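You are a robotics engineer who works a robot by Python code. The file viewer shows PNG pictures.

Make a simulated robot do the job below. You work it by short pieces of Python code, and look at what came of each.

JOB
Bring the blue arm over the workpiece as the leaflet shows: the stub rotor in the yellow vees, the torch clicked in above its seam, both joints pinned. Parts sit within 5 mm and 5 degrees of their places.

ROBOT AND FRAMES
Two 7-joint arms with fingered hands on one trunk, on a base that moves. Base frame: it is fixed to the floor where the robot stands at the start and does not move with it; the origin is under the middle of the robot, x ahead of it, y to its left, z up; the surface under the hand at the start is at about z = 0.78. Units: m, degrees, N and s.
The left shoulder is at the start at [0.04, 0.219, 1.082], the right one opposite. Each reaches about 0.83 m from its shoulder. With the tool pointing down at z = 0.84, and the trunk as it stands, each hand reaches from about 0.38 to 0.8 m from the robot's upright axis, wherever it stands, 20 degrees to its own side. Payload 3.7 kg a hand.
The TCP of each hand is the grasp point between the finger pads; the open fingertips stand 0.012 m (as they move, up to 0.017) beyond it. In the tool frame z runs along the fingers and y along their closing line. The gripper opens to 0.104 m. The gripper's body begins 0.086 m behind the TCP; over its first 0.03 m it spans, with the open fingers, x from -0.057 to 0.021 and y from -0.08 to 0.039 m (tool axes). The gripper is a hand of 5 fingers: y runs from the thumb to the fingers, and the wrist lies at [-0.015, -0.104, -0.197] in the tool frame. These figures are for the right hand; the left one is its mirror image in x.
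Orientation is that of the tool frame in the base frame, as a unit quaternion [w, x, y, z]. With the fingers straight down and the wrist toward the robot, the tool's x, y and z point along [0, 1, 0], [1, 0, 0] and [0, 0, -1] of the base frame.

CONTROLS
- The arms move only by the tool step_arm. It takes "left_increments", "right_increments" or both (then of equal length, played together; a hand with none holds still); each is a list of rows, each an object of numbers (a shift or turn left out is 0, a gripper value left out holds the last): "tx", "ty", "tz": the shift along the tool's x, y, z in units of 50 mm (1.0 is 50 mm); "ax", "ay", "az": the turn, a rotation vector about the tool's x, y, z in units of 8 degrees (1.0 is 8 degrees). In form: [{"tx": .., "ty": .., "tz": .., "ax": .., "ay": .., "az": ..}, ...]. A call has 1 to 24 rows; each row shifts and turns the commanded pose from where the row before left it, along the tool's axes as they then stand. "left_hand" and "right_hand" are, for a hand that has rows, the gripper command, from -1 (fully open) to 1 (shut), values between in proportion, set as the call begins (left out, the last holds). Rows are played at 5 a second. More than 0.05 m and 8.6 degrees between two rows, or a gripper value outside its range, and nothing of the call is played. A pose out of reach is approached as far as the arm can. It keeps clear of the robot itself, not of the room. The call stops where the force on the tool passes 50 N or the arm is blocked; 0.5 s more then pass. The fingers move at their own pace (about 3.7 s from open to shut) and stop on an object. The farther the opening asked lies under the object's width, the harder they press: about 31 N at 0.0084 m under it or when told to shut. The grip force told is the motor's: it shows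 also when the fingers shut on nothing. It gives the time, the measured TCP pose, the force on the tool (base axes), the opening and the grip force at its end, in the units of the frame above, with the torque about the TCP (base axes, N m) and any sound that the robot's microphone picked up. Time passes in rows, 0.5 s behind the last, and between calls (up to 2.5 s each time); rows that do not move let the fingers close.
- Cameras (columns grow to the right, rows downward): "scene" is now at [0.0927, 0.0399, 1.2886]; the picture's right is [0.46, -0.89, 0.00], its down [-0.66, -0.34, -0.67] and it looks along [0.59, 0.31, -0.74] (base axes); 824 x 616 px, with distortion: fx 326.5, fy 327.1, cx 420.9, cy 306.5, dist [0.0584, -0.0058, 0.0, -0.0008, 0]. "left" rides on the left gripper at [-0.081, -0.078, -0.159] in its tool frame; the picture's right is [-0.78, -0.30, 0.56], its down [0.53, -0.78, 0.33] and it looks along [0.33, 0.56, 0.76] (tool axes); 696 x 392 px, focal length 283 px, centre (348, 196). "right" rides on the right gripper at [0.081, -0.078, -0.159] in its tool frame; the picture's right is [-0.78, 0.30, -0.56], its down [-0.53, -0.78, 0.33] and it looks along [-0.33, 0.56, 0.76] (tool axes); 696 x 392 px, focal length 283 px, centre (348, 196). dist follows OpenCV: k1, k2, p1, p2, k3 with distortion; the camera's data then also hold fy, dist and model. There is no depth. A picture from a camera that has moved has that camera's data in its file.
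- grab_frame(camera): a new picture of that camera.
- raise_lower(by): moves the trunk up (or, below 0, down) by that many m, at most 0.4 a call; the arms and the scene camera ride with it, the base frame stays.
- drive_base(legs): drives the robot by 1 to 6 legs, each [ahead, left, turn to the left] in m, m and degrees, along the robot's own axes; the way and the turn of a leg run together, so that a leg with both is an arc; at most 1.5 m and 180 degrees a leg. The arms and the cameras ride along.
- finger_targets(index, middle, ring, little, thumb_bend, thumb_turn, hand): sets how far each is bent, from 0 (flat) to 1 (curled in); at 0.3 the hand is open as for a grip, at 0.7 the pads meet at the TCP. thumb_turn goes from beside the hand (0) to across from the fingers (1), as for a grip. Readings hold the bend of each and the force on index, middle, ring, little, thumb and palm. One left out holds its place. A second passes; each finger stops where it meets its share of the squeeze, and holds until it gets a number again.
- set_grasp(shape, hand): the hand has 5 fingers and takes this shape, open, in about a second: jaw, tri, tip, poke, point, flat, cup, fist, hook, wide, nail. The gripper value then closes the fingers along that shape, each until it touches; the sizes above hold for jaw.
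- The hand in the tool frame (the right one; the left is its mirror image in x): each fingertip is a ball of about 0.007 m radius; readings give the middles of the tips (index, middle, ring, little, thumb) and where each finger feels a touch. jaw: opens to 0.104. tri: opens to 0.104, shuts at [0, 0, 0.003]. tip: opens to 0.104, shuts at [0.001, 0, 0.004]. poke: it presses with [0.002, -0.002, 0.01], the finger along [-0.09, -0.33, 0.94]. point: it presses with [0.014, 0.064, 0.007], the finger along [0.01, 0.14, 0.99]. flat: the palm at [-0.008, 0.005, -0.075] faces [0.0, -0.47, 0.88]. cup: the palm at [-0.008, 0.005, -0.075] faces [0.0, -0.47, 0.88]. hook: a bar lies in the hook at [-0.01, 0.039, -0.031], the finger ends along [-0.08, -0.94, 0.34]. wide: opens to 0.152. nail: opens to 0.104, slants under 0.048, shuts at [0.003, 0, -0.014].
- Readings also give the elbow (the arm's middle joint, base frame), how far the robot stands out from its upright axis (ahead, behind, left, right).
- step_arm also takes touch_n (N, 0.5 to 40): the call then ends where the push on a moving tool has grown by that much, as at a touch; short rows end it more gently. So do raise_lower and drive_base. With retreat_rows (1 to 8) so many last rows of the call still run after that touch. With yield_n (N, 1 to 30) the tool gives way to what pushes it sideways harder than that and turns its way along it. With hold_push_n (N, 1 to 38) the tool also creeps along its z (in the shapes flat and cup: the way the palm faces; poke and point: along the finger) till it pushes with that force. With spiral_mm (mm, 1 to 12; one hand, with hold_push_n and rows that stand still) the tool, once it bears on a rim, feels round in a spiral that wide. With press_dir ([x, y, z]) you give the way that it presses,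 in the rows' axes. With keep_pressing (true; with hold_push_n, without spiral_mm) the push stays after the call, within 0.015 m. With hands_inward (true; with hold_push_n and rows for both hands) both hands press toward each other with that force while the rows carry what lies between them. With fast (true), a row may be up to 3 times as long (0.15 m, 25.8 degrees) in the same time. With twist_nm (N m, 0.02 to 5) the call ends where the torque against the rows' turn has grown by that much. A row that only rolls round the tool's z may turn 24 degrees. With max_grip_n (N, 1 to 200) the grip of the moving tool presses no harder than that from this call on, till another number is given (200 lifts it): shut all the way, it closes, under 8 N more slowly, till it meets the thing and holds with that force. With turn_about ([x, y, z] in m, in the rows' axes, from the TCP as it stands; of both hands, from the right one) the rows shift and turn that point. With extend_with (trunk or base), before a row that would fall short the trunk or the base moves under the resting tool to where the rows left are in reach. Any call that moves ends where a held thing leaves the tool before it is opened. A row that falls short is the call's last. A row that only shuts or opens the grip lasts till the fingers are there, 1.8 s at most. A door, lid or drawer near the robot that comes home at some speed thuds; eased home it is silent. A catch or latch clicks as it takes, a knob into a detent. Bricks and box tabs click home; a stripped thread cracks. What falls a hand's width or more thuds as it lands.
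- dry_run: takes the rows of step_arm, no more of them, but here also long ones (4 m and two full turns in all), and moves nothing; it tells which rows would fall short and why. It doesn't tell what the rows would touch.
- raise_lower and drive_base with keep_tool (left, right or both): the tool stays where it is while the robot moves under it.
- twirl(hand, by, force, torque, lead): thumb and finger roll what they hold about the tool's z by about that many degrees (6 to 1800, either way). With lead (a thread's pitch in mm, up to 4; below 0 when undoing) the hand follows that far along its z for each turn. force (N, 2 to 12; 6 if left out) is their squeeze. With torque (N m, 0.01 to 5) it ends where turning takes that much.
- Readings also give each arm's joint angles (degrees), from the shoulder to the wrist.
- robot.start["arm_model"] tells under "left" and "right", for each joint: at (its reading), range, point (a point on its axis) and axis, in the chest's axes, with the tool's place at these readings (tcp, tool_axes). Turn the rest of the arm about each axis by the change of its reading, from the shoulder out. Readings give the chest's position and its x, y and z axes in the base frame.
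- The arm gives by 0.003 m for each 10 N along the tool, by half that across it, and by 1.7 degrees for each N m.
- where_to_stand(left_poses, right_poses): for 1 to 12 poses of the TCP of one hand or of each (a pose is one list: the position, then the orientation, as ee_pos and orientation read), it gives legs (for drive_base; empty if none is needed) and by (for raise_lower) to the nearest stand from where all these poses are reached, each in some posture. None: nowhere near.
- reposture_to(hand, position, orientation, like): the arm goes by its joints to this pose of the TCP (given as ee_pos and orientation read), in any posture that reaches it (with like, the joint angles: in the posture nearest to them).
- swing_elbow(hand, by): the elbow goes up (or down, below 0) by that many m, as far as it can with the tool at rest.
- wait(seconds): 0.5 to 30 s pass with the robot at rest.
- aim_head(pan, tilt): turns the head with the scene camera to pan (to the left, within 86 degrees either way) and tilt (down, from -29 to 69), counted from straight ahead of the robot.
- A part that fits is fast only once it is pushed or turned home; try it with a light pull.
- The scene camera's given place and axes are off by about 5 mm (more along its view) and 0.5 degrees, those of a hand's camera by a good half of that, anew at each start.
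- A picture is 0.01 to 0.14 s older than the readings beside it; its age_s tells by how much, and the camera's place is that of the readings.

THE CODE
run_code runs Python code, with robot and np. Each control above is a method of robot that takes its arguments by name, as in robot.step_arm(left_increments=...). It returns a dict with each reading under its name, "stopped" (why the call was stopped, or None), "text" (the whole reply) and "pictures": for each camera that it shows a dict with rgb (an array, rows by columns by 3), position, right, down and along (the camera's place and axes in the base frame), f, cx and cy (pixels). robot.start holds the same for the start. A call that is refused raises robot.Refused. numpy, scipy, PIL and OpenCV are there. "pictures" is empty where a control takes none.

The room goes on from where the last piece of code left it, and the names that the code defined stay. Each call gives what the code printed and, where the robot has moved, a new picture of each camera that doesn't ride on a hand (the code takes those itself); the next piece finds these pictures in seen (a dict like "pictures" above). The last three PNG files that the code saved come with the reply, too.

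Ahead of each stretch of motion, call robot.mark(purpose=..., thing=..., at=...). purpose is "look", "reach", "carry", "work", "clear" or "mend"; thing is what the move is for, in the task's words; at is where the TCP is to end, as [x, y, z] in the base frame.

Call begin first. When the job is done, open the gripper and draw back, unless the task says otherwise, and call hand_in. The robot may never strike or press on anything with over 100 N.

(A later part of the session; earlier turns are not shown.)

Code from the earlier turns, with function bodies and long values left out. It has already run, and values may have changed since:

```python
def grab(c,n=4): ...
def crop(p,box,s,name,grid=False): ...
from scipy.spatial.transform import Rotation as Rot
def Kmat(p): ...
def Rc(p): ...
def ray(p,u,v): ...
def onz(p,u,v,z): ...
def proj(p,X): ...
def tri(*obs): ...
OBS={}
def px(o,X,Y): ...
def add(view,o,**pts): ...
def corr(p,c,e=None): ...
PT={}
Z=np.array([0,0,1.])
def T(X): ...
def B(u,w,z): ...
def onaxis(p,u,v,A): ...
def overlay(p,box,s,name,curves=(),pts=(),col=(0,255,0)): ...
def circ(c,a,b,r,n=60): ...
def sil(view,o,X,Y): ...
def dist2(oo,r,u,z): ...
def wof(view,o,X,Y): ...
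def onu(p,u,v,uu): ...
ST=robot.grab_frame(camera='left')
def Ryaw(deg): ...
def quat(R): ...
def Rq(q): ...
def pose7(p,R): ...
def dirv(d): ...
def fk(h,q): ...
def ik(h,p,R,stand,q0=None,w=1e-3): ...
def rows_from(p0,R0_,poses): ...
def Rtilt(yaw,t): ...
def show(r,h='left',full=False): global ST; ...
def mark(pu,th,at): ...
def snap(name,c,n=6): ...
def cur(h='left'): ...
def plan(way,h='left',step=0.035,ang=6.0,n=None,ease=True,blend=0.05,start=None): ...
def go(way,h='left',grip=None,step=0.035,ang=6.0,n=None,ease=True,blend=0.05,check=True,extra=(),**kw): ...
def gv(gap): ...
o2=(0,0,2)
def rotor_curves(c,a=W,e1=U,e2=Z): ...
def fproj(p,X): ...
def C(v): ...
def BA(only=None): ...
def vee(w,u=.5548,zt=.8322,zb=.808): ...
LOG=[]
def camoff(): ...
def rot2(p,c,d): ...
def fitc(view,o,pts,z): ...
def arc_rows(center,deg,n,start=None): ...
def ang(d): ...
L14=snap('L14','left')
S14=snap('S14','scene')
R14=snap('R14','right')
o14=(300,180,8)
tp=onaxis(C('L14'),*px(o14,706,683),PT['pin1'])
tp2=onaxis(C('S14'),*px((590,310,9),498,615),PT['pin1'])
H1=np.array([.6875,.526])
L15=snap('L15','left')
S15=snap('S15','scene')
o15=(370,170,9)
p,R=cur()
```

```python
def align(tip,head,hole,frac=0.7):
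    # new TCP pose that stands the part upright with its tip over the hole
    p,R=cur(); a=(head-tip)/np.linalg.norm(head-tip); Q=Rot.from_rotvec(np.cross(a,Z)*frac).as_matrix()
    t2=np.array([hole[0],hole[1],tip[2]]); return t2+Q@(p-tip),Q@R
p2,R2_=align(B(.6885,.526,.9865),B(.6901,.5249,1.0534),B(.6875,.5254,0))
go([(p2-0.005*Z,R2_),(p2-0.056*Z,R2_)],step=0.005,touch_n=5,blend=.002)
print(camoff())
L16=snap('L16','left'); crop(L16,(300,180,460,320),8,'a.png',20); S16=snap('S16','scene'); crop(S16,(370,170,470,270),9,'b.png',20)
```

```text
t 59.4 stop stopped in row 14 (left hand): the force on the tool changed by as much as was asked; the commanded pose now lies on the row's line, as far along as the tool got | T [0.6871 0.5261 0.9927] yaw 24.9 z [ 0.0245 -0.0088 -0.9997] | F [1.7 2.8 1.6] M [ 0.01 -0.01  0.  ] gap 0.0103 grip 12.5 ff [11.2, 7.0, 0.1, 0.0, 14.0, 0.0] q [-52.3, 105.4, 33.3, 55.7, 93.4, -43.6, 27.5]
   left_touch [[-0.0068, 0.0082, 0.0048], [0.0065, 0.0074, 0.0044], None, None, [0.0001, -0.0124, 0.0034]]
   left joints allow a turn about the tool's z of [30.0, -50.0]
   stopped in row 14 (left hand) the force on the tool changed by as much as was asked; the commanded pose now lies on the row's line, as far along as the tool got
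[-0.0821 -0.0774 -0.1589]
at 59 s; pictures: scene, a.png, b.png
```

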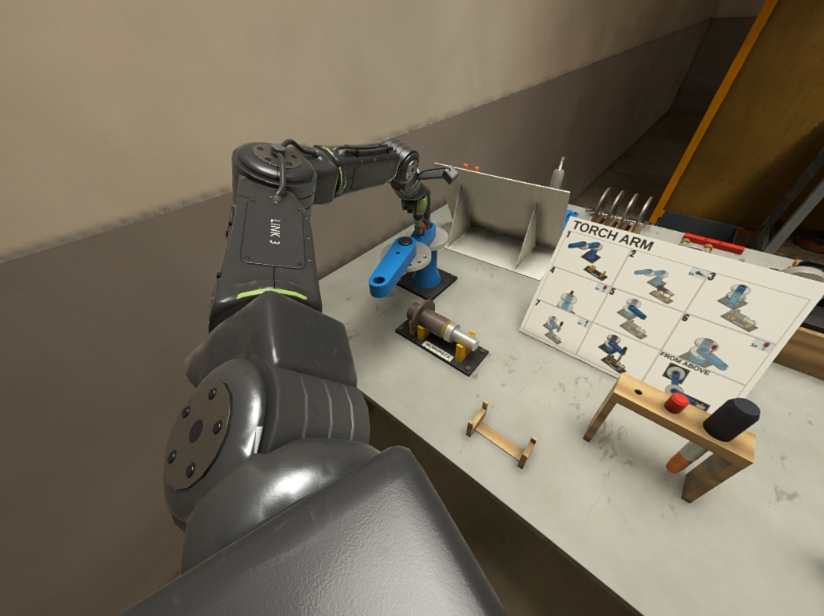

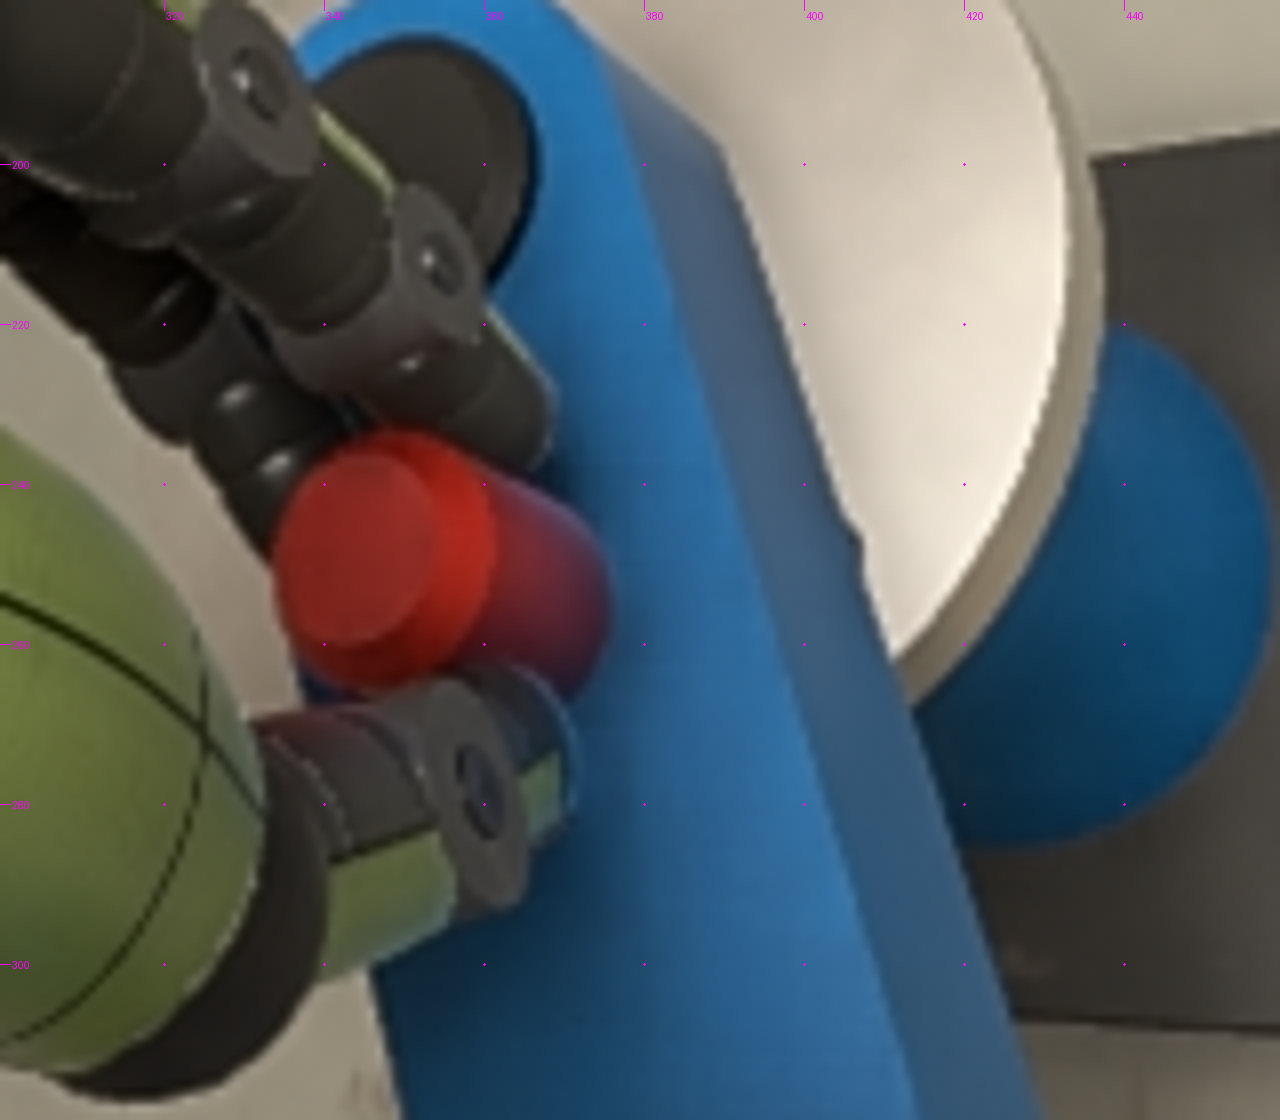

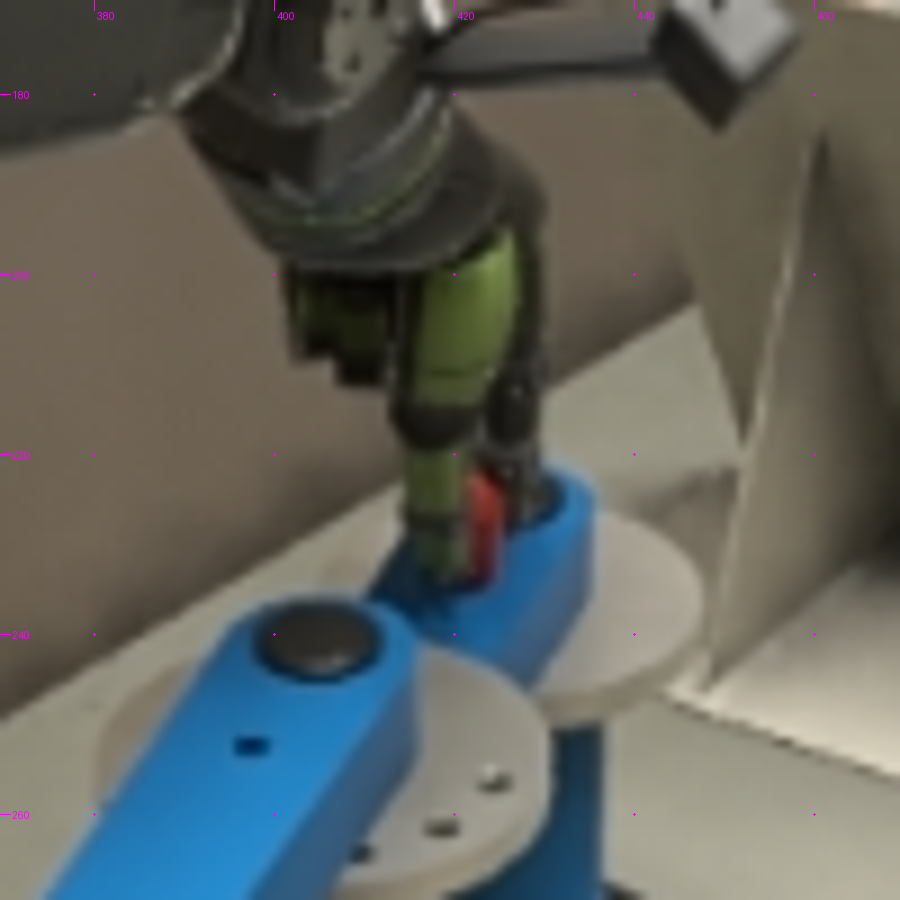

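```python
print('head top',T(onaxis(C('L16'),*px(o14,355,549),PT['H1'])))
p,R=cur()
mark('clear','first red pin',p+0.07*Z)
show(robot.step_arm(left_increments=[{}],left_hand=gv(0.045)))
E1=np.array([.581,.4878]); G2=E1+.115*dirv(200.3)
seq=[(p+0.075*Z,R),(B(*G2,1.06),Ryaw(-69.7)),(B(*G2,1.003),Ryaw(-69.7))]+[(B(*rot2(G2,E1,d),1.003),Ryaw(-69.7+d)) for d in (20,40,59.5)]+[(B(*rot2(G2,E1,59.5),1.06),Ryaw(-10)),(B(.55,-.077,1.04),Ryaw(-30)),(B(.55,-.077,.958),Ryaw(-30)),(B(.55,-.077,1.04),Ryaw(-30)),(B(.572,.441,1.09),Ryaw(0)),(B(.572,.441,1.03),Ryaw(0)),(B(.55,-.131,1.06),Ryaw(-45)),(B(.55,-.131,.985),Ryaw(-45)),(B(.55,-.131,1.15),Ryaw(-45))]
print(robot.dry_run(left_increments=rows_from(*cur(),seq))['text'].split('\n')[0])
```

```text
head top [0.6884 0.5253 1.0017]
t 60.9 stop None | T [0.6878 0.5244 0.9919] yaw 24.8 z [ 0.0216 -0.009  -0.9997] | F [-0.1 -0.7 -0.9] M [-0.   -0.01  0.02] gap 0.0456 grip 0.2 ff [0.0, 0.0, 0.1, 0.0, 0.0, 0.0] q [-52.3, 105.4, 33.4, 55.7, 93.4, -43.6, 27.5]
   left_mean force [0.06, 0.72, 0.53]
   right_mean force [-0.21, 0.12, -0.02]
   left joints allow a turn about the tool's z of [30.0, -50.0]
every row is in reach
at 61 s; pictures: scene
```

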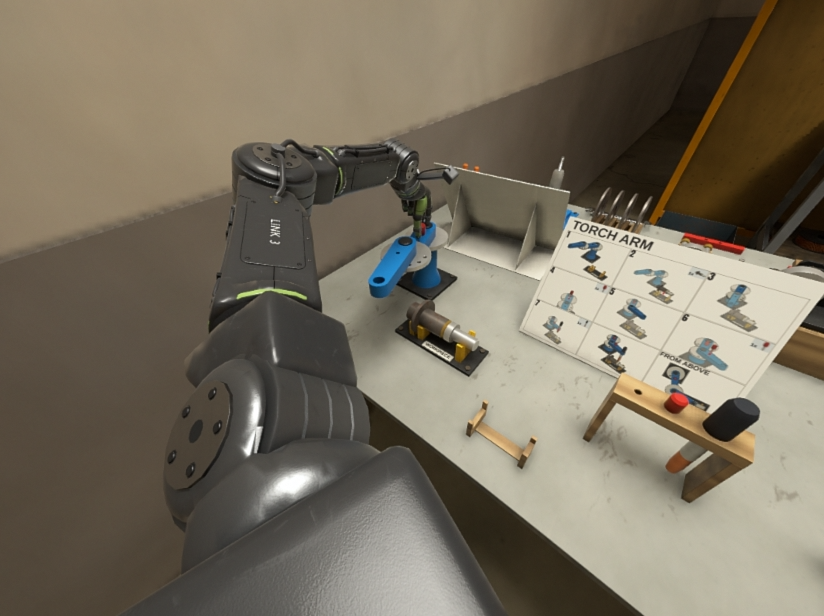

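```python
p,R=cur()
mark('reach','blue arm, second joint',B(*G2,1.003))
go([(p+0.07*Z,R),(B(*G2,1.065),Ryaw(-66)),(B(*G2,1.045),Ryaw(-69.7))],step=0.03,ang=6.5,blend=.025,grip=gv(0.066))
print(camoff())
L17=snap('L17','left'); crop(L17,(0,0,696,392),2,'a.png',40); S17=snap('S17','scene'); crop(L17,(300,160,500,360),6,'b.png',20)
```

```text
t 65.2 stop None | T [0.4725 0.4486 1.0466] yaw -69.8 z [ 0.    -0.006 -1.   ] | F [-0.1 -0.2  0.2] M [ 0.01 -0.   -0.02] gap 0.0663 grip 0.0 ff [0.0, 0.0, 0.1, 0.1, 0.1, 0.0] q [-19.2, 71.1, 56.5, 79.1, 101.2, -107.9, -64.2]
   left joints allow a turn about the tool's z of [100.0, -140.0]
[-0.0809 -0.0773 -0.1584]
at 65 s; pictures: scene, a.png, b.png
```

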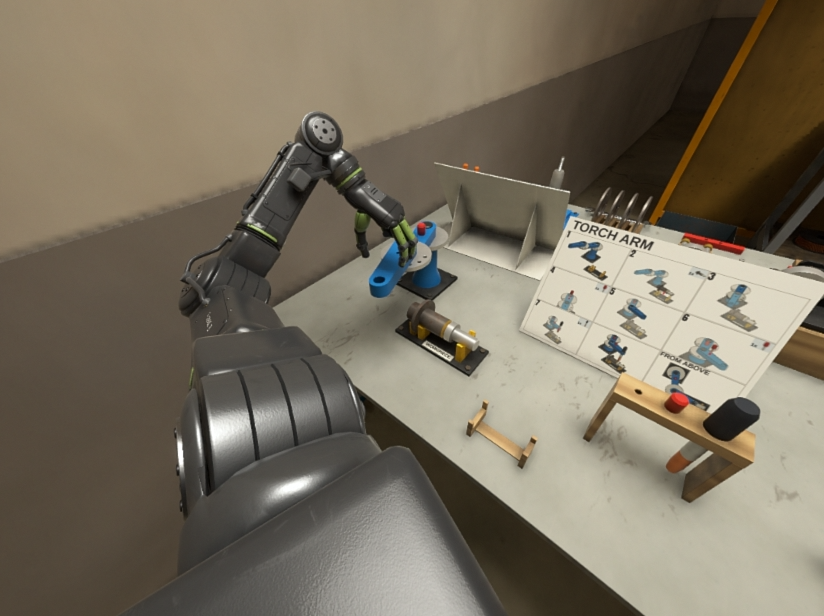

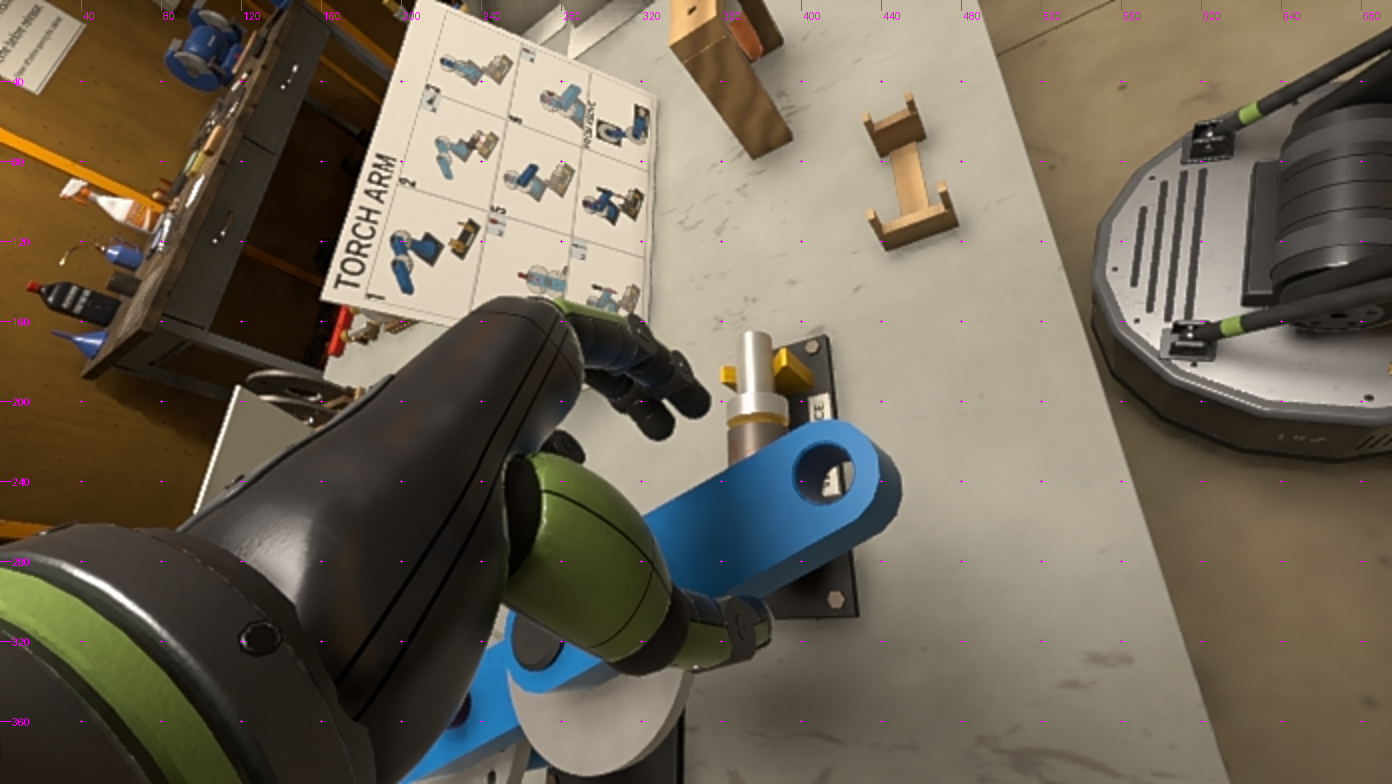

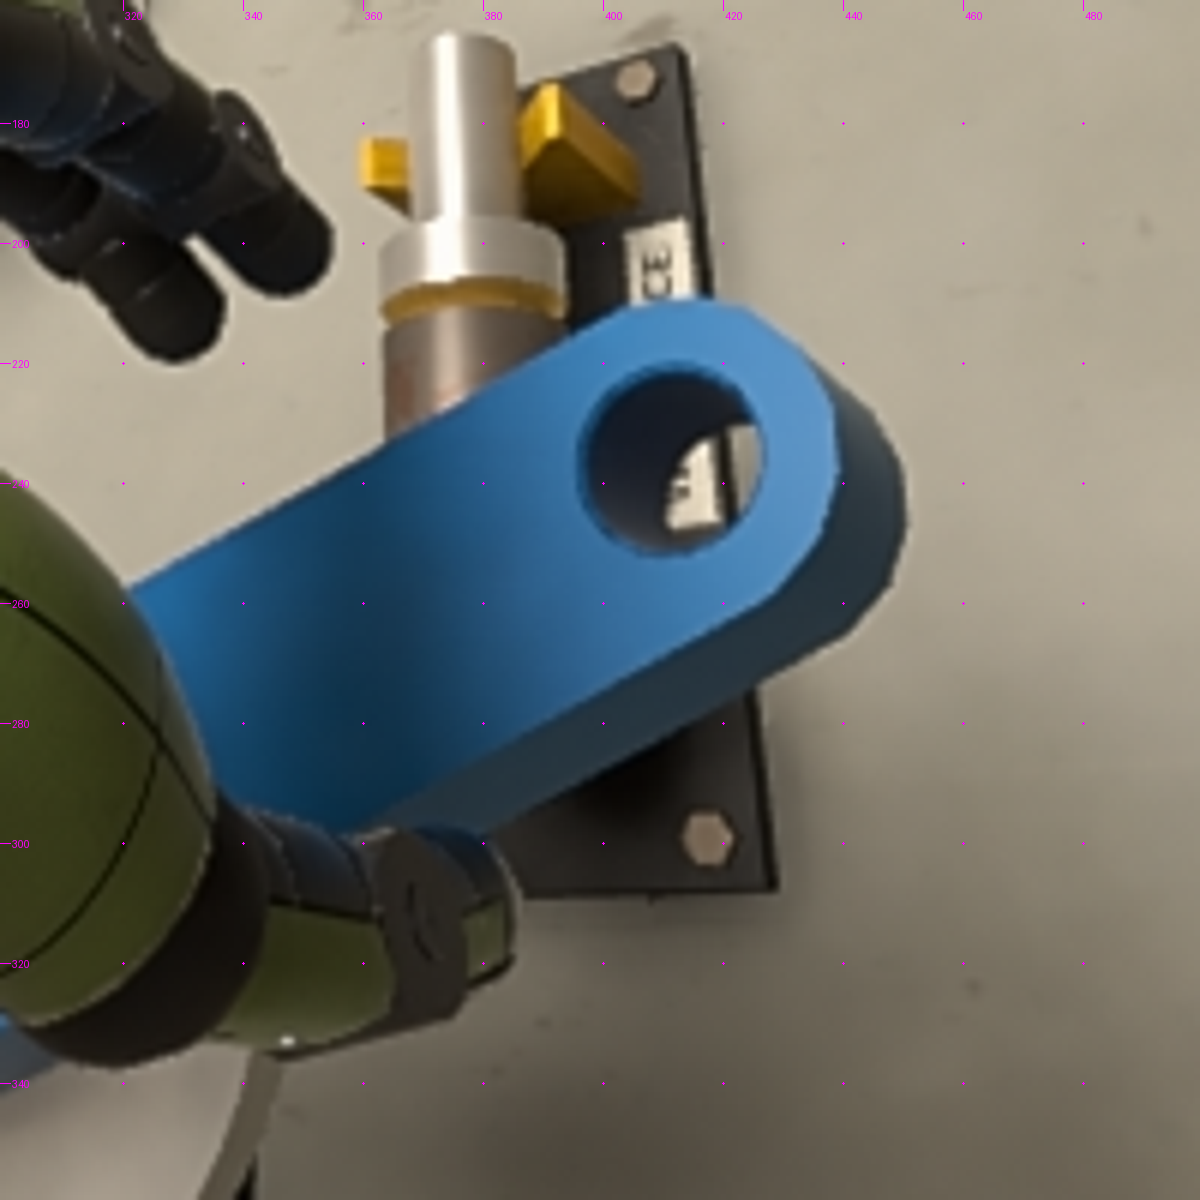

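```python
o17=(300,160,6)
add('L17',o17,bNR=(636,78),bNL=(708,837),THa=(672,459),labFR=(624,229),labNR=(688,219))
add('S0',(215,250,11),bNL=(180,507)); add('S6',(340,240,6),bNL=(364,529))
add('L17',o2,fNL=(793,139),cNR=(909,96),cFR=(867,116),cNL=(942,185.5),rh1=(691.5,9))
crop(S17,(355,215,455,315),9,'a.png',10)
BA(['H1','CAP2','E_h1','bNR','bNL','bFR','bFL','pin2','torch'])
x=fitc('L17',o17,[(576,465),(680,361),(769,450),(660,558),(610,390),(740,525)],1.015); print(x,ang(x[0][:2]-E1),np.linalg.norm(x[0][:2]-E1))
print('seam',T(onz(C('L17'),*px(o17,475,291),.8415+.0233)), T(onz(C('L8'),*px(o2,881,510),.8415+.0233)))
a2=ang(x[0][:2]-E1); G2=E1+.115*dirv(a2)
go([(B(*G2,1.004),Ryaw(a2-270))],step=0.014,grip=gv(0.06))
r=show(robot.step_arm(left_increments=[{}],left_hand=1,max_grip_n=18),full=True)
L18=snap('L18','left'); crop(L18,(300,160,500,360),6,'b.png',20)
```

```text
pin2 [ 0.5494 -0.0768  0.9679] {'S0': 0.5, 'S1': 0.8, 'L0': 0.2, 'R0': 0.3, 'L2': 0.6, 'L12': 0.5, 'L13': 0.2, 'L14': 0.3, 'S14': 0.3}
torch [ 0.5487 -0.1319  1.0058] {'S0': 0.4, 'R0': 0.7, 'L2': 1.2, 'L12': 0.2}
bFR [0.5877 0.257  0.7953] {'S0': 0.6, 'S1': 0.1, 'L0': 0.3, 'L2': 0.2, 'S6': 0.6, 'L7': 0.0, 'L8': 0.2}
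bNR [0.5214 0.2572 0.7959] {'S0': 0.1, 'S1': 0.2, 'L0': 0.2, 'L2': 0.2, 'L5': 0.1, 'L6': 0.2, 'S6': 0.3, 'L7': 0.1, 'L8': 0.4, 'L17': 0.1}
bFL [0.5878 0.463  0.7947] {'L9': 0.1, 'S0': 0.2}
H1 [0.6873 0.5255 0.974 ] {'L11': 0.2, 'L15': 0.4, 'S15': 0.3}
CAP2 [0.5808 0.4875 1.0186] {'L11': 0.0, 'S15': 0.1}
E_h1 [0.5967 0.4433 0.9841] {'L11': 0.0, 'S15': 0.1}
bNL [0.5218 0.4628 0.7952] {'L17': 0.1, 'S0': 0.1, 'S6': 0.3}
{'scene': array([ 0.0012, -0.0005,  0.0007,  0.0024, -0.007 ,  0.0022]), 'left': array([-0.0004, -0.0027, -0.0045, -0.0005,  0.0036, -0.0047]), 'right': array([ 0.0018, -0.0015, -0.0014, -0.0022,  0.0034, -0.0018])}
(array([0.44  , 0.4355, 0.0123]), array([ 0.1, -0. ,  0.1, -0.1, -0.1, -0.1])) 200.36 0.15034727825591285
seam [0.5414 0.3414 0.8648] [0.5516 0.3416 0.8648]
t 66.7 stop None | T [0.472  0.4465 1.0024] yaw -69.5 z [-0.002 -0.    -1.   ] | F [ 0.3 -0.   0. ] M [ 0.02 -0.02 -0.02] gap 0.0603 grip 0.1 ff [0.1, 0.0, 0.1, 0.1, 0.1, 0.0] q [-21.7, 67.7, 54.0, 80.4, 99.6, -103.6, -67.1]
   left joints allow a turn about the tool's z of [110.0, -160.0]
t 68.4 stop None | T [0.4735 0.4482 1.0033] yaw -69.6 z [-0.004 -0.002 -1.   ] | F [-1.   0.8  0. ] M [0.   0.01 0.01] gap 0.038 grip 18.4 ff [8.8, 8.0, 0.1, 0.0, 17.1, 0.1] q [-21.7, 67.7, 53.9, 80.3, 99.6, -103.6, -67.2]
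   left_mean force [-0.3, 0.43, 0.05]
   left_touch [[-0.0088, 0.0212, 0.0048], [0.009, 0.0215, 0.0042], None, None, [-0.0001, -0.0208, 0.0035]]
   right_mean force [-0.06, 0.07, -0.04]
   left joints allow a turn about the tool's z of [110.0, -160.0]
[[-0.0091, 0.0252, 0.0041], [0.0091, 0.026, 0.0033], [0.025, -0.007, -0.0603], [0.0362, -0.0074, -0.0659], [-0.0006, -0.0268, 0.0037]] [0.56, 0.56, 0.98, 1.0, 0.55, 1.0] [0.0002, 0.0011, 1.1905] [-0.0022, 0.0019, 0.1]
at 68 s; pictures: scene, a.png, b.png
```

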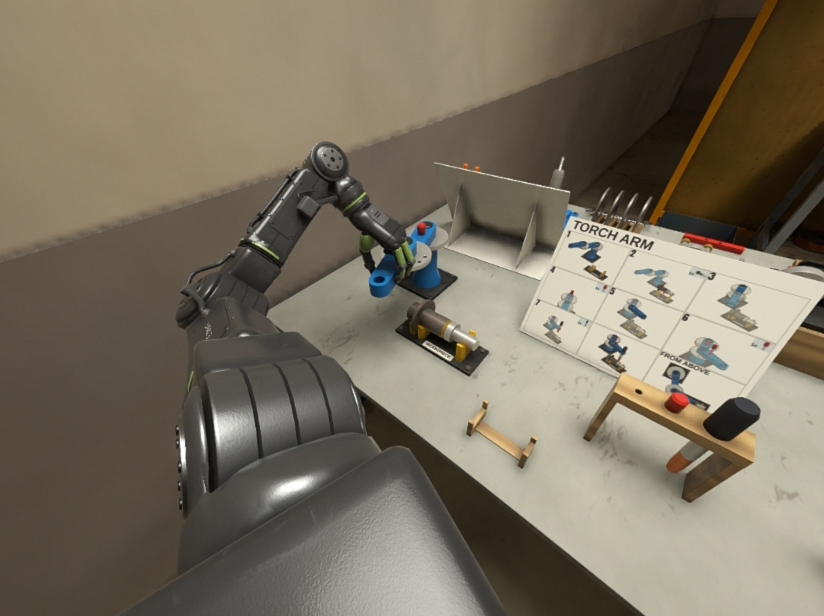

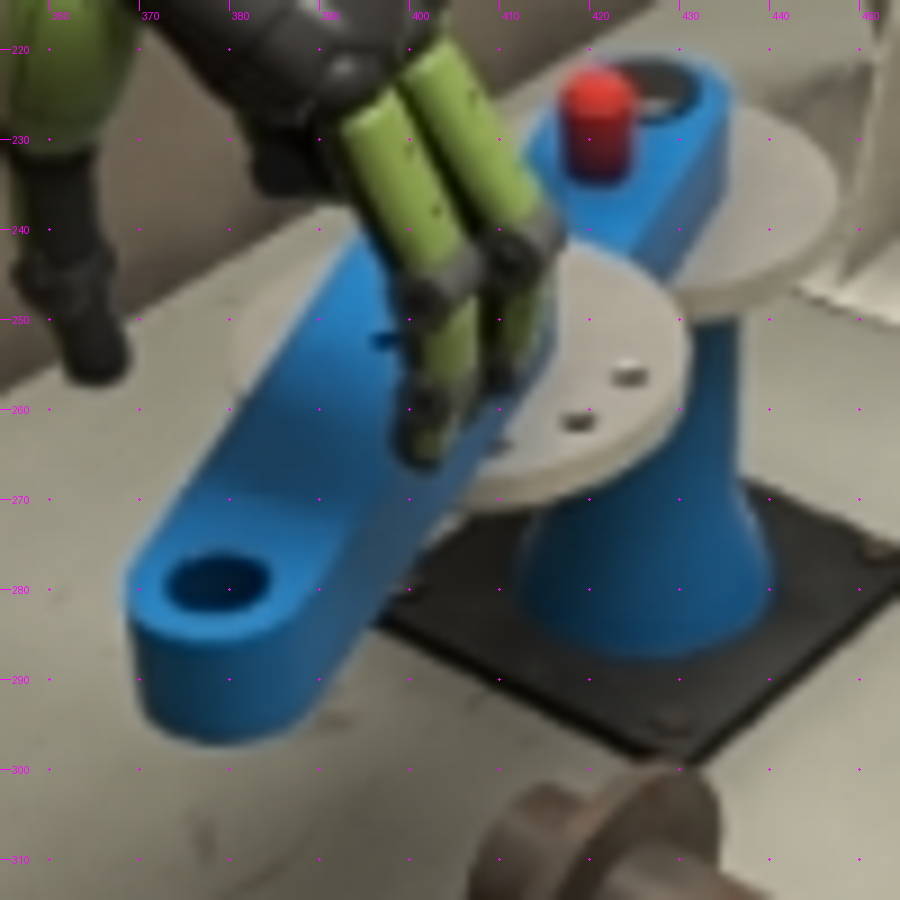

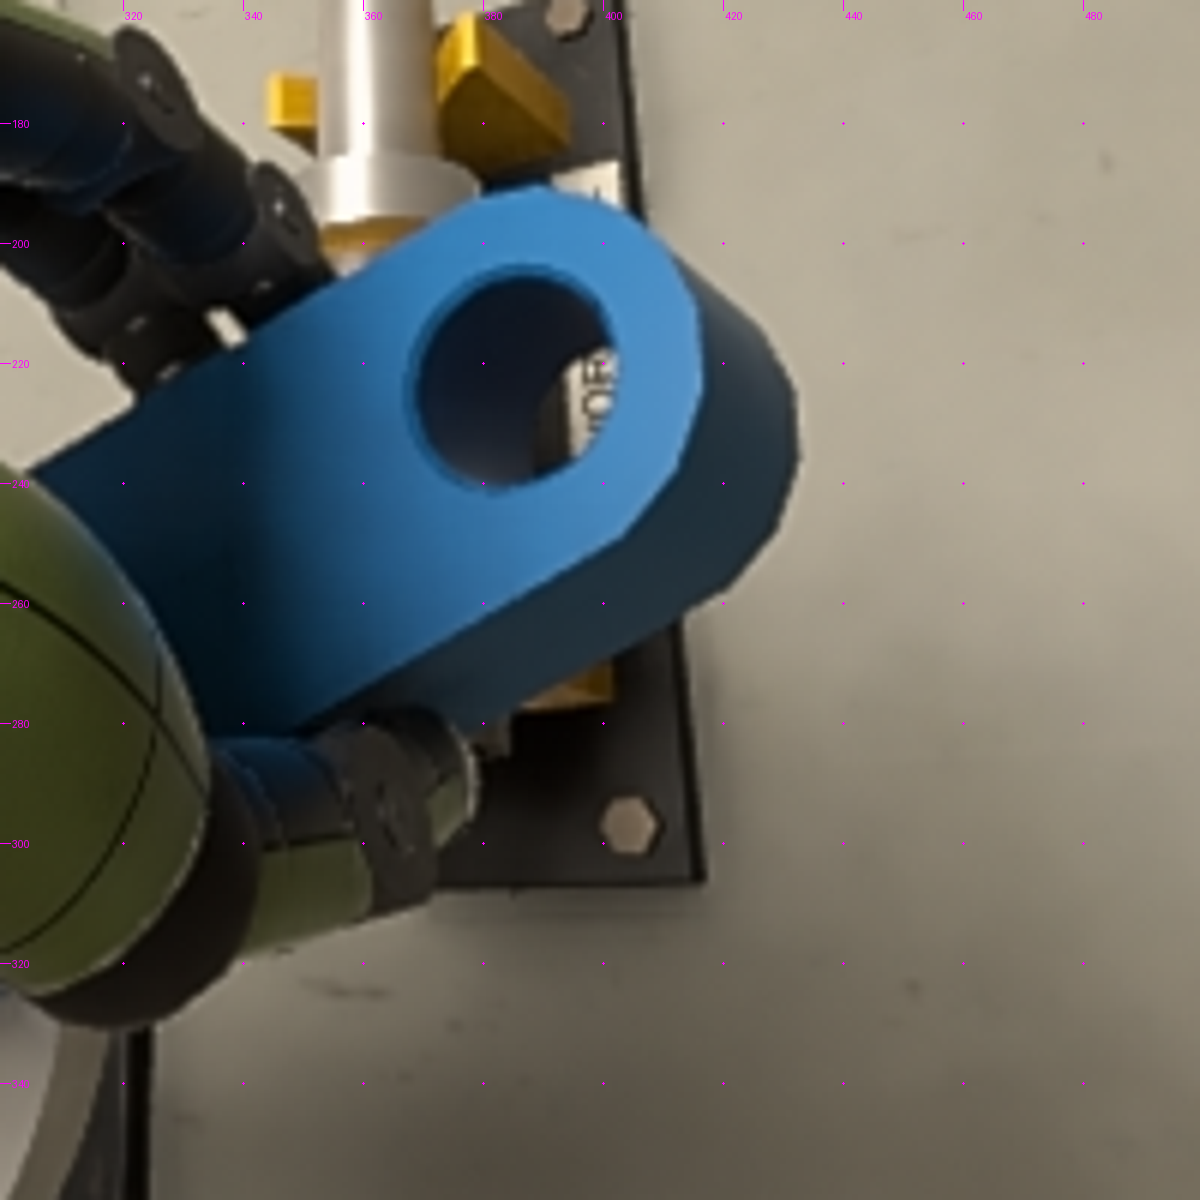

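```python
E1=np.array([.5809,.4876])
rows,pe=arc_rows(E1,59.5,16)
t=robot.dry_run(left_increments=rows)['text']; print(t.split('\n')[0])
if 'every row' in t:
    mark('work','blue arm, second joint',pe)
    r=show(robot.step_arm(left_increments=rows),full=True)
    print(camoff())
    L19=snap('L19','left'); crop(L19,(200,120,560,392),4,'a.png',20); S19=snap('S19','scene'); crop(S19,(370,210,490,330),9,'b.png',10);crop(L19,(300,160,500,360),6,'c.png',20)
```

```text
every row is in reach
t 72.1 stop None | T [0.5614 0.3727 1.0025] yaw -10.1 z [-0.0017 -0.001  -1.    ] | F [-1.  -2.1  0. ] M [-0.01  0.01 -0.07] gap 0.0377 grip 17.6 ff [8.6, 7.7, 0.0, 0.1, 17.2, 0.1] q [-19.7, 69.7, 39.9, 103.8, 68.5, -75.5, 9.7]
   left_touch [[-0.0095, 0.0199, 0.0043], [0.0091, 0.0211, 0.0028], None, None, [-0.0002, -0.0221, 0.0028]]
   left joints allow a turn about the tool's z of [50.0, -190.0]
[[-0.0091, 0.0252, 0.0041], [0.0091, 0.026, 0.0033], [0.0253, -0.0045, -0.0654], [0.0375, -0.0062, -0.0711], [-0.001, -0.0279, 0.0024]] [0.57, 0.56, 1.0, 1.0, 0.55, 1.0] [0.0019, 0.0007, 1.1921] [-0.0022, 0.0019, 0.1]
[-0.0811 -0.0798 -0.1581]
at 72 s; pictures: scene, a.png, b.png, c.png
```

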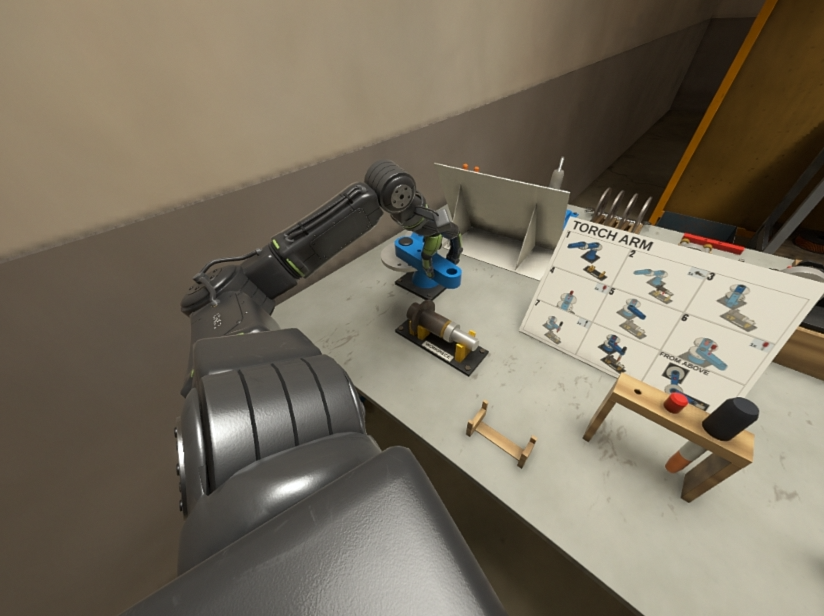

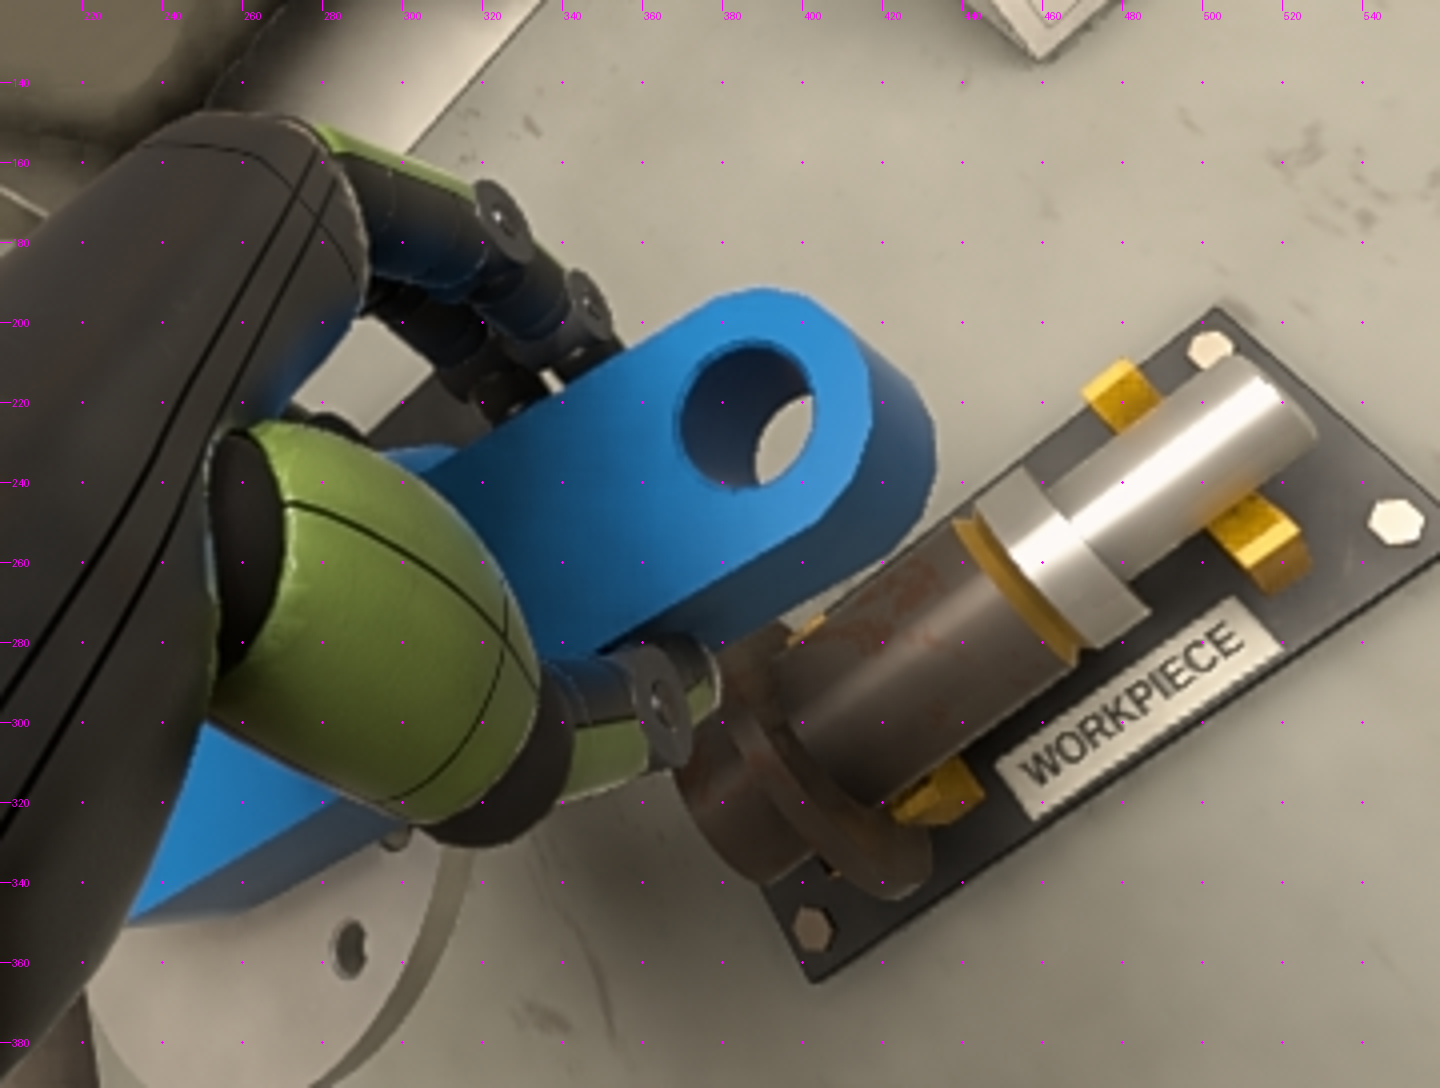

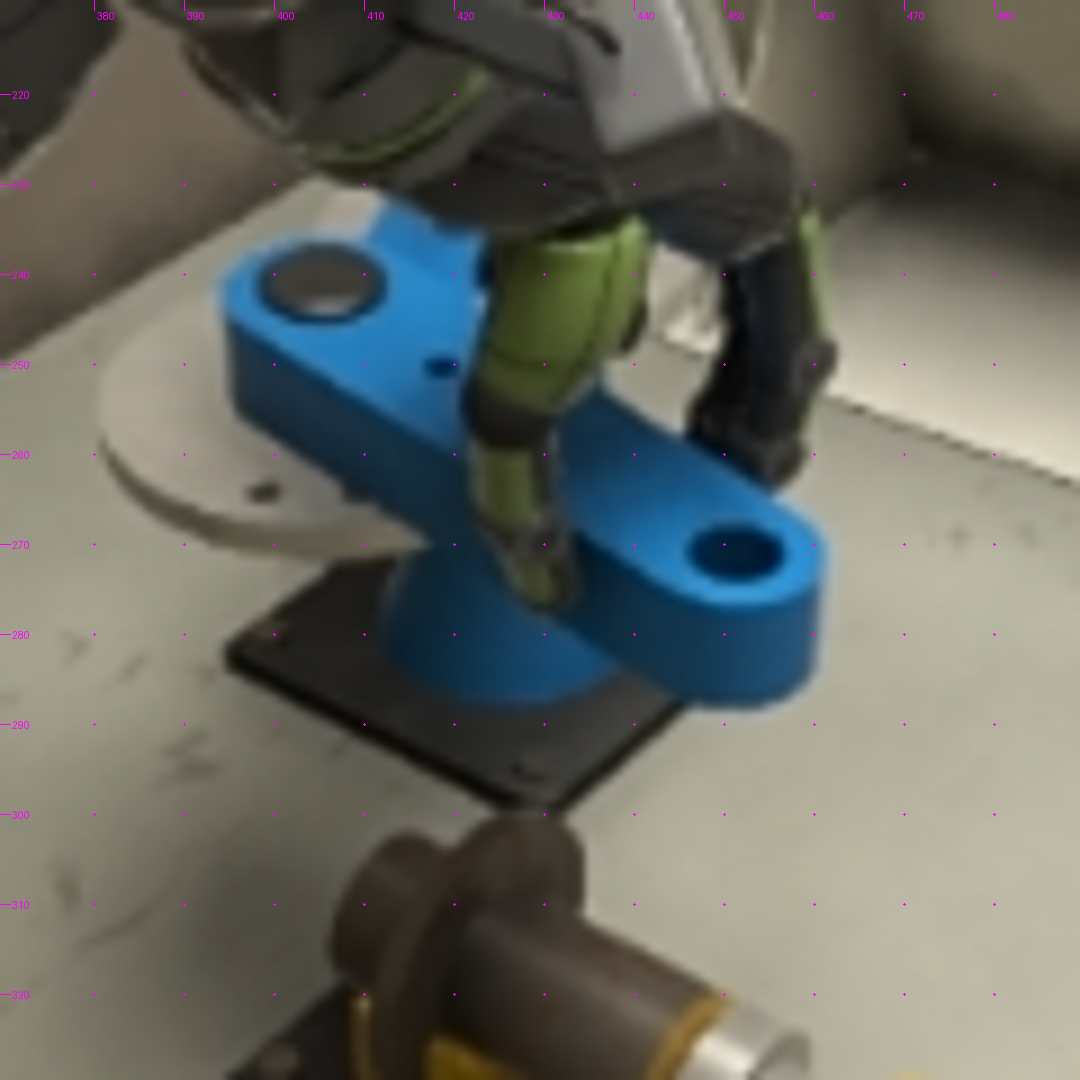

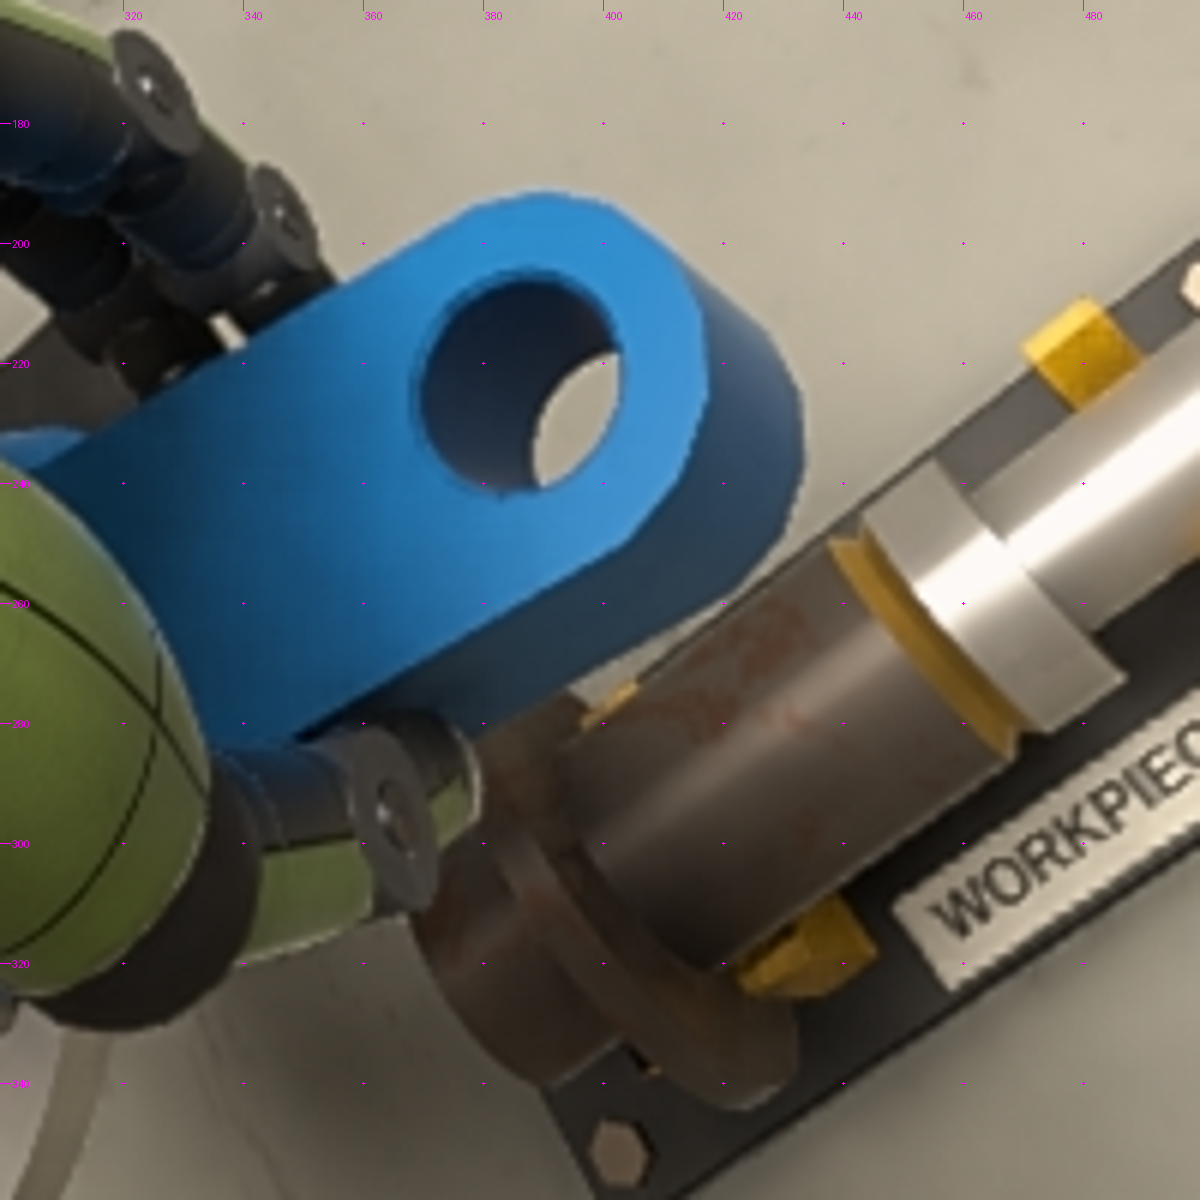

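```python
o19=(200,120,4); os19=(370,210,9)
add('L19',o19,bNR=(1396,522),bNL=(814,930),labNL=(1032,822),labNR=(1285,649),labFL=(994,765),labFR=(1235,596),lBL=(1040,62),E_h0=(349,949))
add('L19',o17,TH=(517,381))
add('S19',os19,TH=(736,553),H2=(441,367),CAP2=(322,279),E_h0=(264,492))
add('L18',o17,bNL=(630,825))
BA(['TH','CAP2','E_h0','E_h1','bNR','bFR','bNL','bFL','pin2','torch'])
x=fitc('L19',o17,[(409,393),(530,266),(626,372),(500,496),(450,305),(590,460)],1.015); E1=T(PT['CAP2'])[:2]
print(x,ang(x[0][:2]-E1),np.linalg.norm(x[0][:2]-E1),'holes',ang(T(PT['E_h0'])[:2]-E1),ang(T(PT['E_h1'])[:2]-E1))
print('seam',T(onz(C('L19'),*px(o17,843,538),.8415)),T(onz(C('L19'),*px(o17,1022,745),.8415)))
print('H2',T(onz(C('S19'),*px(os19,441,367),1.015)))
```

```text
pin2 [ 0.5493 -0.0767  0.9679] {'S0': 0.4, 'S1': 0.8, 'L0': 0.2, 'R0': 0.3, 'L2': 0.6, 'L12': 0.5, 'L13': 0.2, 'L14': 0.3, 'S14': 0.3}
torch [ 0.5486 -0.1318  1.0058] {'S0': 0.4, 'R0': 0.7, 'L2': 1.2, 'L12': 0.2}
bFR [0.5876 0.2571 0.7953] {'S0': 0.7, 'S1': 0.1, 'L0': 0.3, 'L2': 0.2, 'S6': 0.6, 'L7': 0.1, 'L8': 0.2}
bNR [0.5213 0.2573 0.7959] {'S0': 0.0, 'S1': 0.2, 'L0': 0.2, 'L2': 0.1, 'L5': 0.1, 'L6': 0.2, 'S6': 0.3, 'L7': 0.1, 'L8': 0.4, 'L17': 0.1, 'L19': 0.4}
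bFL [0.5876 0.4631 0.7946] {'L9': 0.1, 'S0': 0.2}
CAP2 [0.5807 0.4873 1.0186] {'L11': 0.1, 'S15': 0.0, 'S19': 0.4}
E_h1 [0.5967 0.4432 0.984 ] {'L11': 0.0, 'S15': 0.1}
bNL [0.5216 0.4629 0.7953] {'L17': 0.1, 'S0': 0.1, 'S6': 0.2, 'L19': 0.1, 'L18': 0.1}
E_h0 [0.537  0.4695 0.9839] {'L19': 0.1, 'S19': 0.2}
TH [0.5521 0.3384 1.0152] {'L19': 0.0, 'S19': 0.1}
{'scene': array([ 0.0012, -0.0006,  0.0007,  0.0022, -0.0072,  0.002 ]), 'left': array([-0.0004, -0.0025, -0.0044, -0.0003,  0.0036, -0.0049]), 'right': array([ 0.0016, -0.0015, -0.0014, -0.0022,  0.0033, -0.002 ])}
(array([0.5525, 0.3386, 0.0122]), array([ 0.2,  0.1, -0. , -0.2, -0.2,  0.1])) 259.27 0.15138183465258762 holes 202.16 289.84
seam [0.578  0.3427 0.8415] [0.5309 0.3407 0.8415]
H2 [0.5716 0.4402 1.015 ]
at 72 s; pictures: none, as the robot has not moved
```

```python
del OBS['CAP2']['S19']
p,R=cur(); pe=p+B(.0018,.0018,0)
mark('work','blue arm, second joint',pe)
go([(pe,R)],n=2,ease=False,check=False)
L20=snap('L20','left'); crop(L20,(200,120,560,392),4,'a.png',20); S20=snap('S20','scene'); crop(S20,(370,210,490,330),9,'b.png',10);crop(L20,(300,160,500,360),6,'c.png',20)
```

```text
t 73.0 stop None | T [0.5616 0.3744 1.0026] yaw -10.0 z [ 0.001  -0.0017 -1.    ] | F [-1.8 -2.4 -0.1] M [ 0.03  0.04 -0.09] gap 0.0377 grip 18.0 ff [8.6, 7.5, 0.0, 0.0, 17.2, 0.0] q [-19.6, 69.8, 39.8, 103.3, 68.7, -75.4, 9.4]
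   left_touch [[-0.0082, 0.0196, 0.0043], [0.0089, 0.0212, 0.0024], None, None, [-0.0007, -0.0228, 0.0041]]
   left joints allow a turn about the tool's z of [50.0, -190.0]
at 73 s; pictures: scene, a.png, b.png, c.png
```

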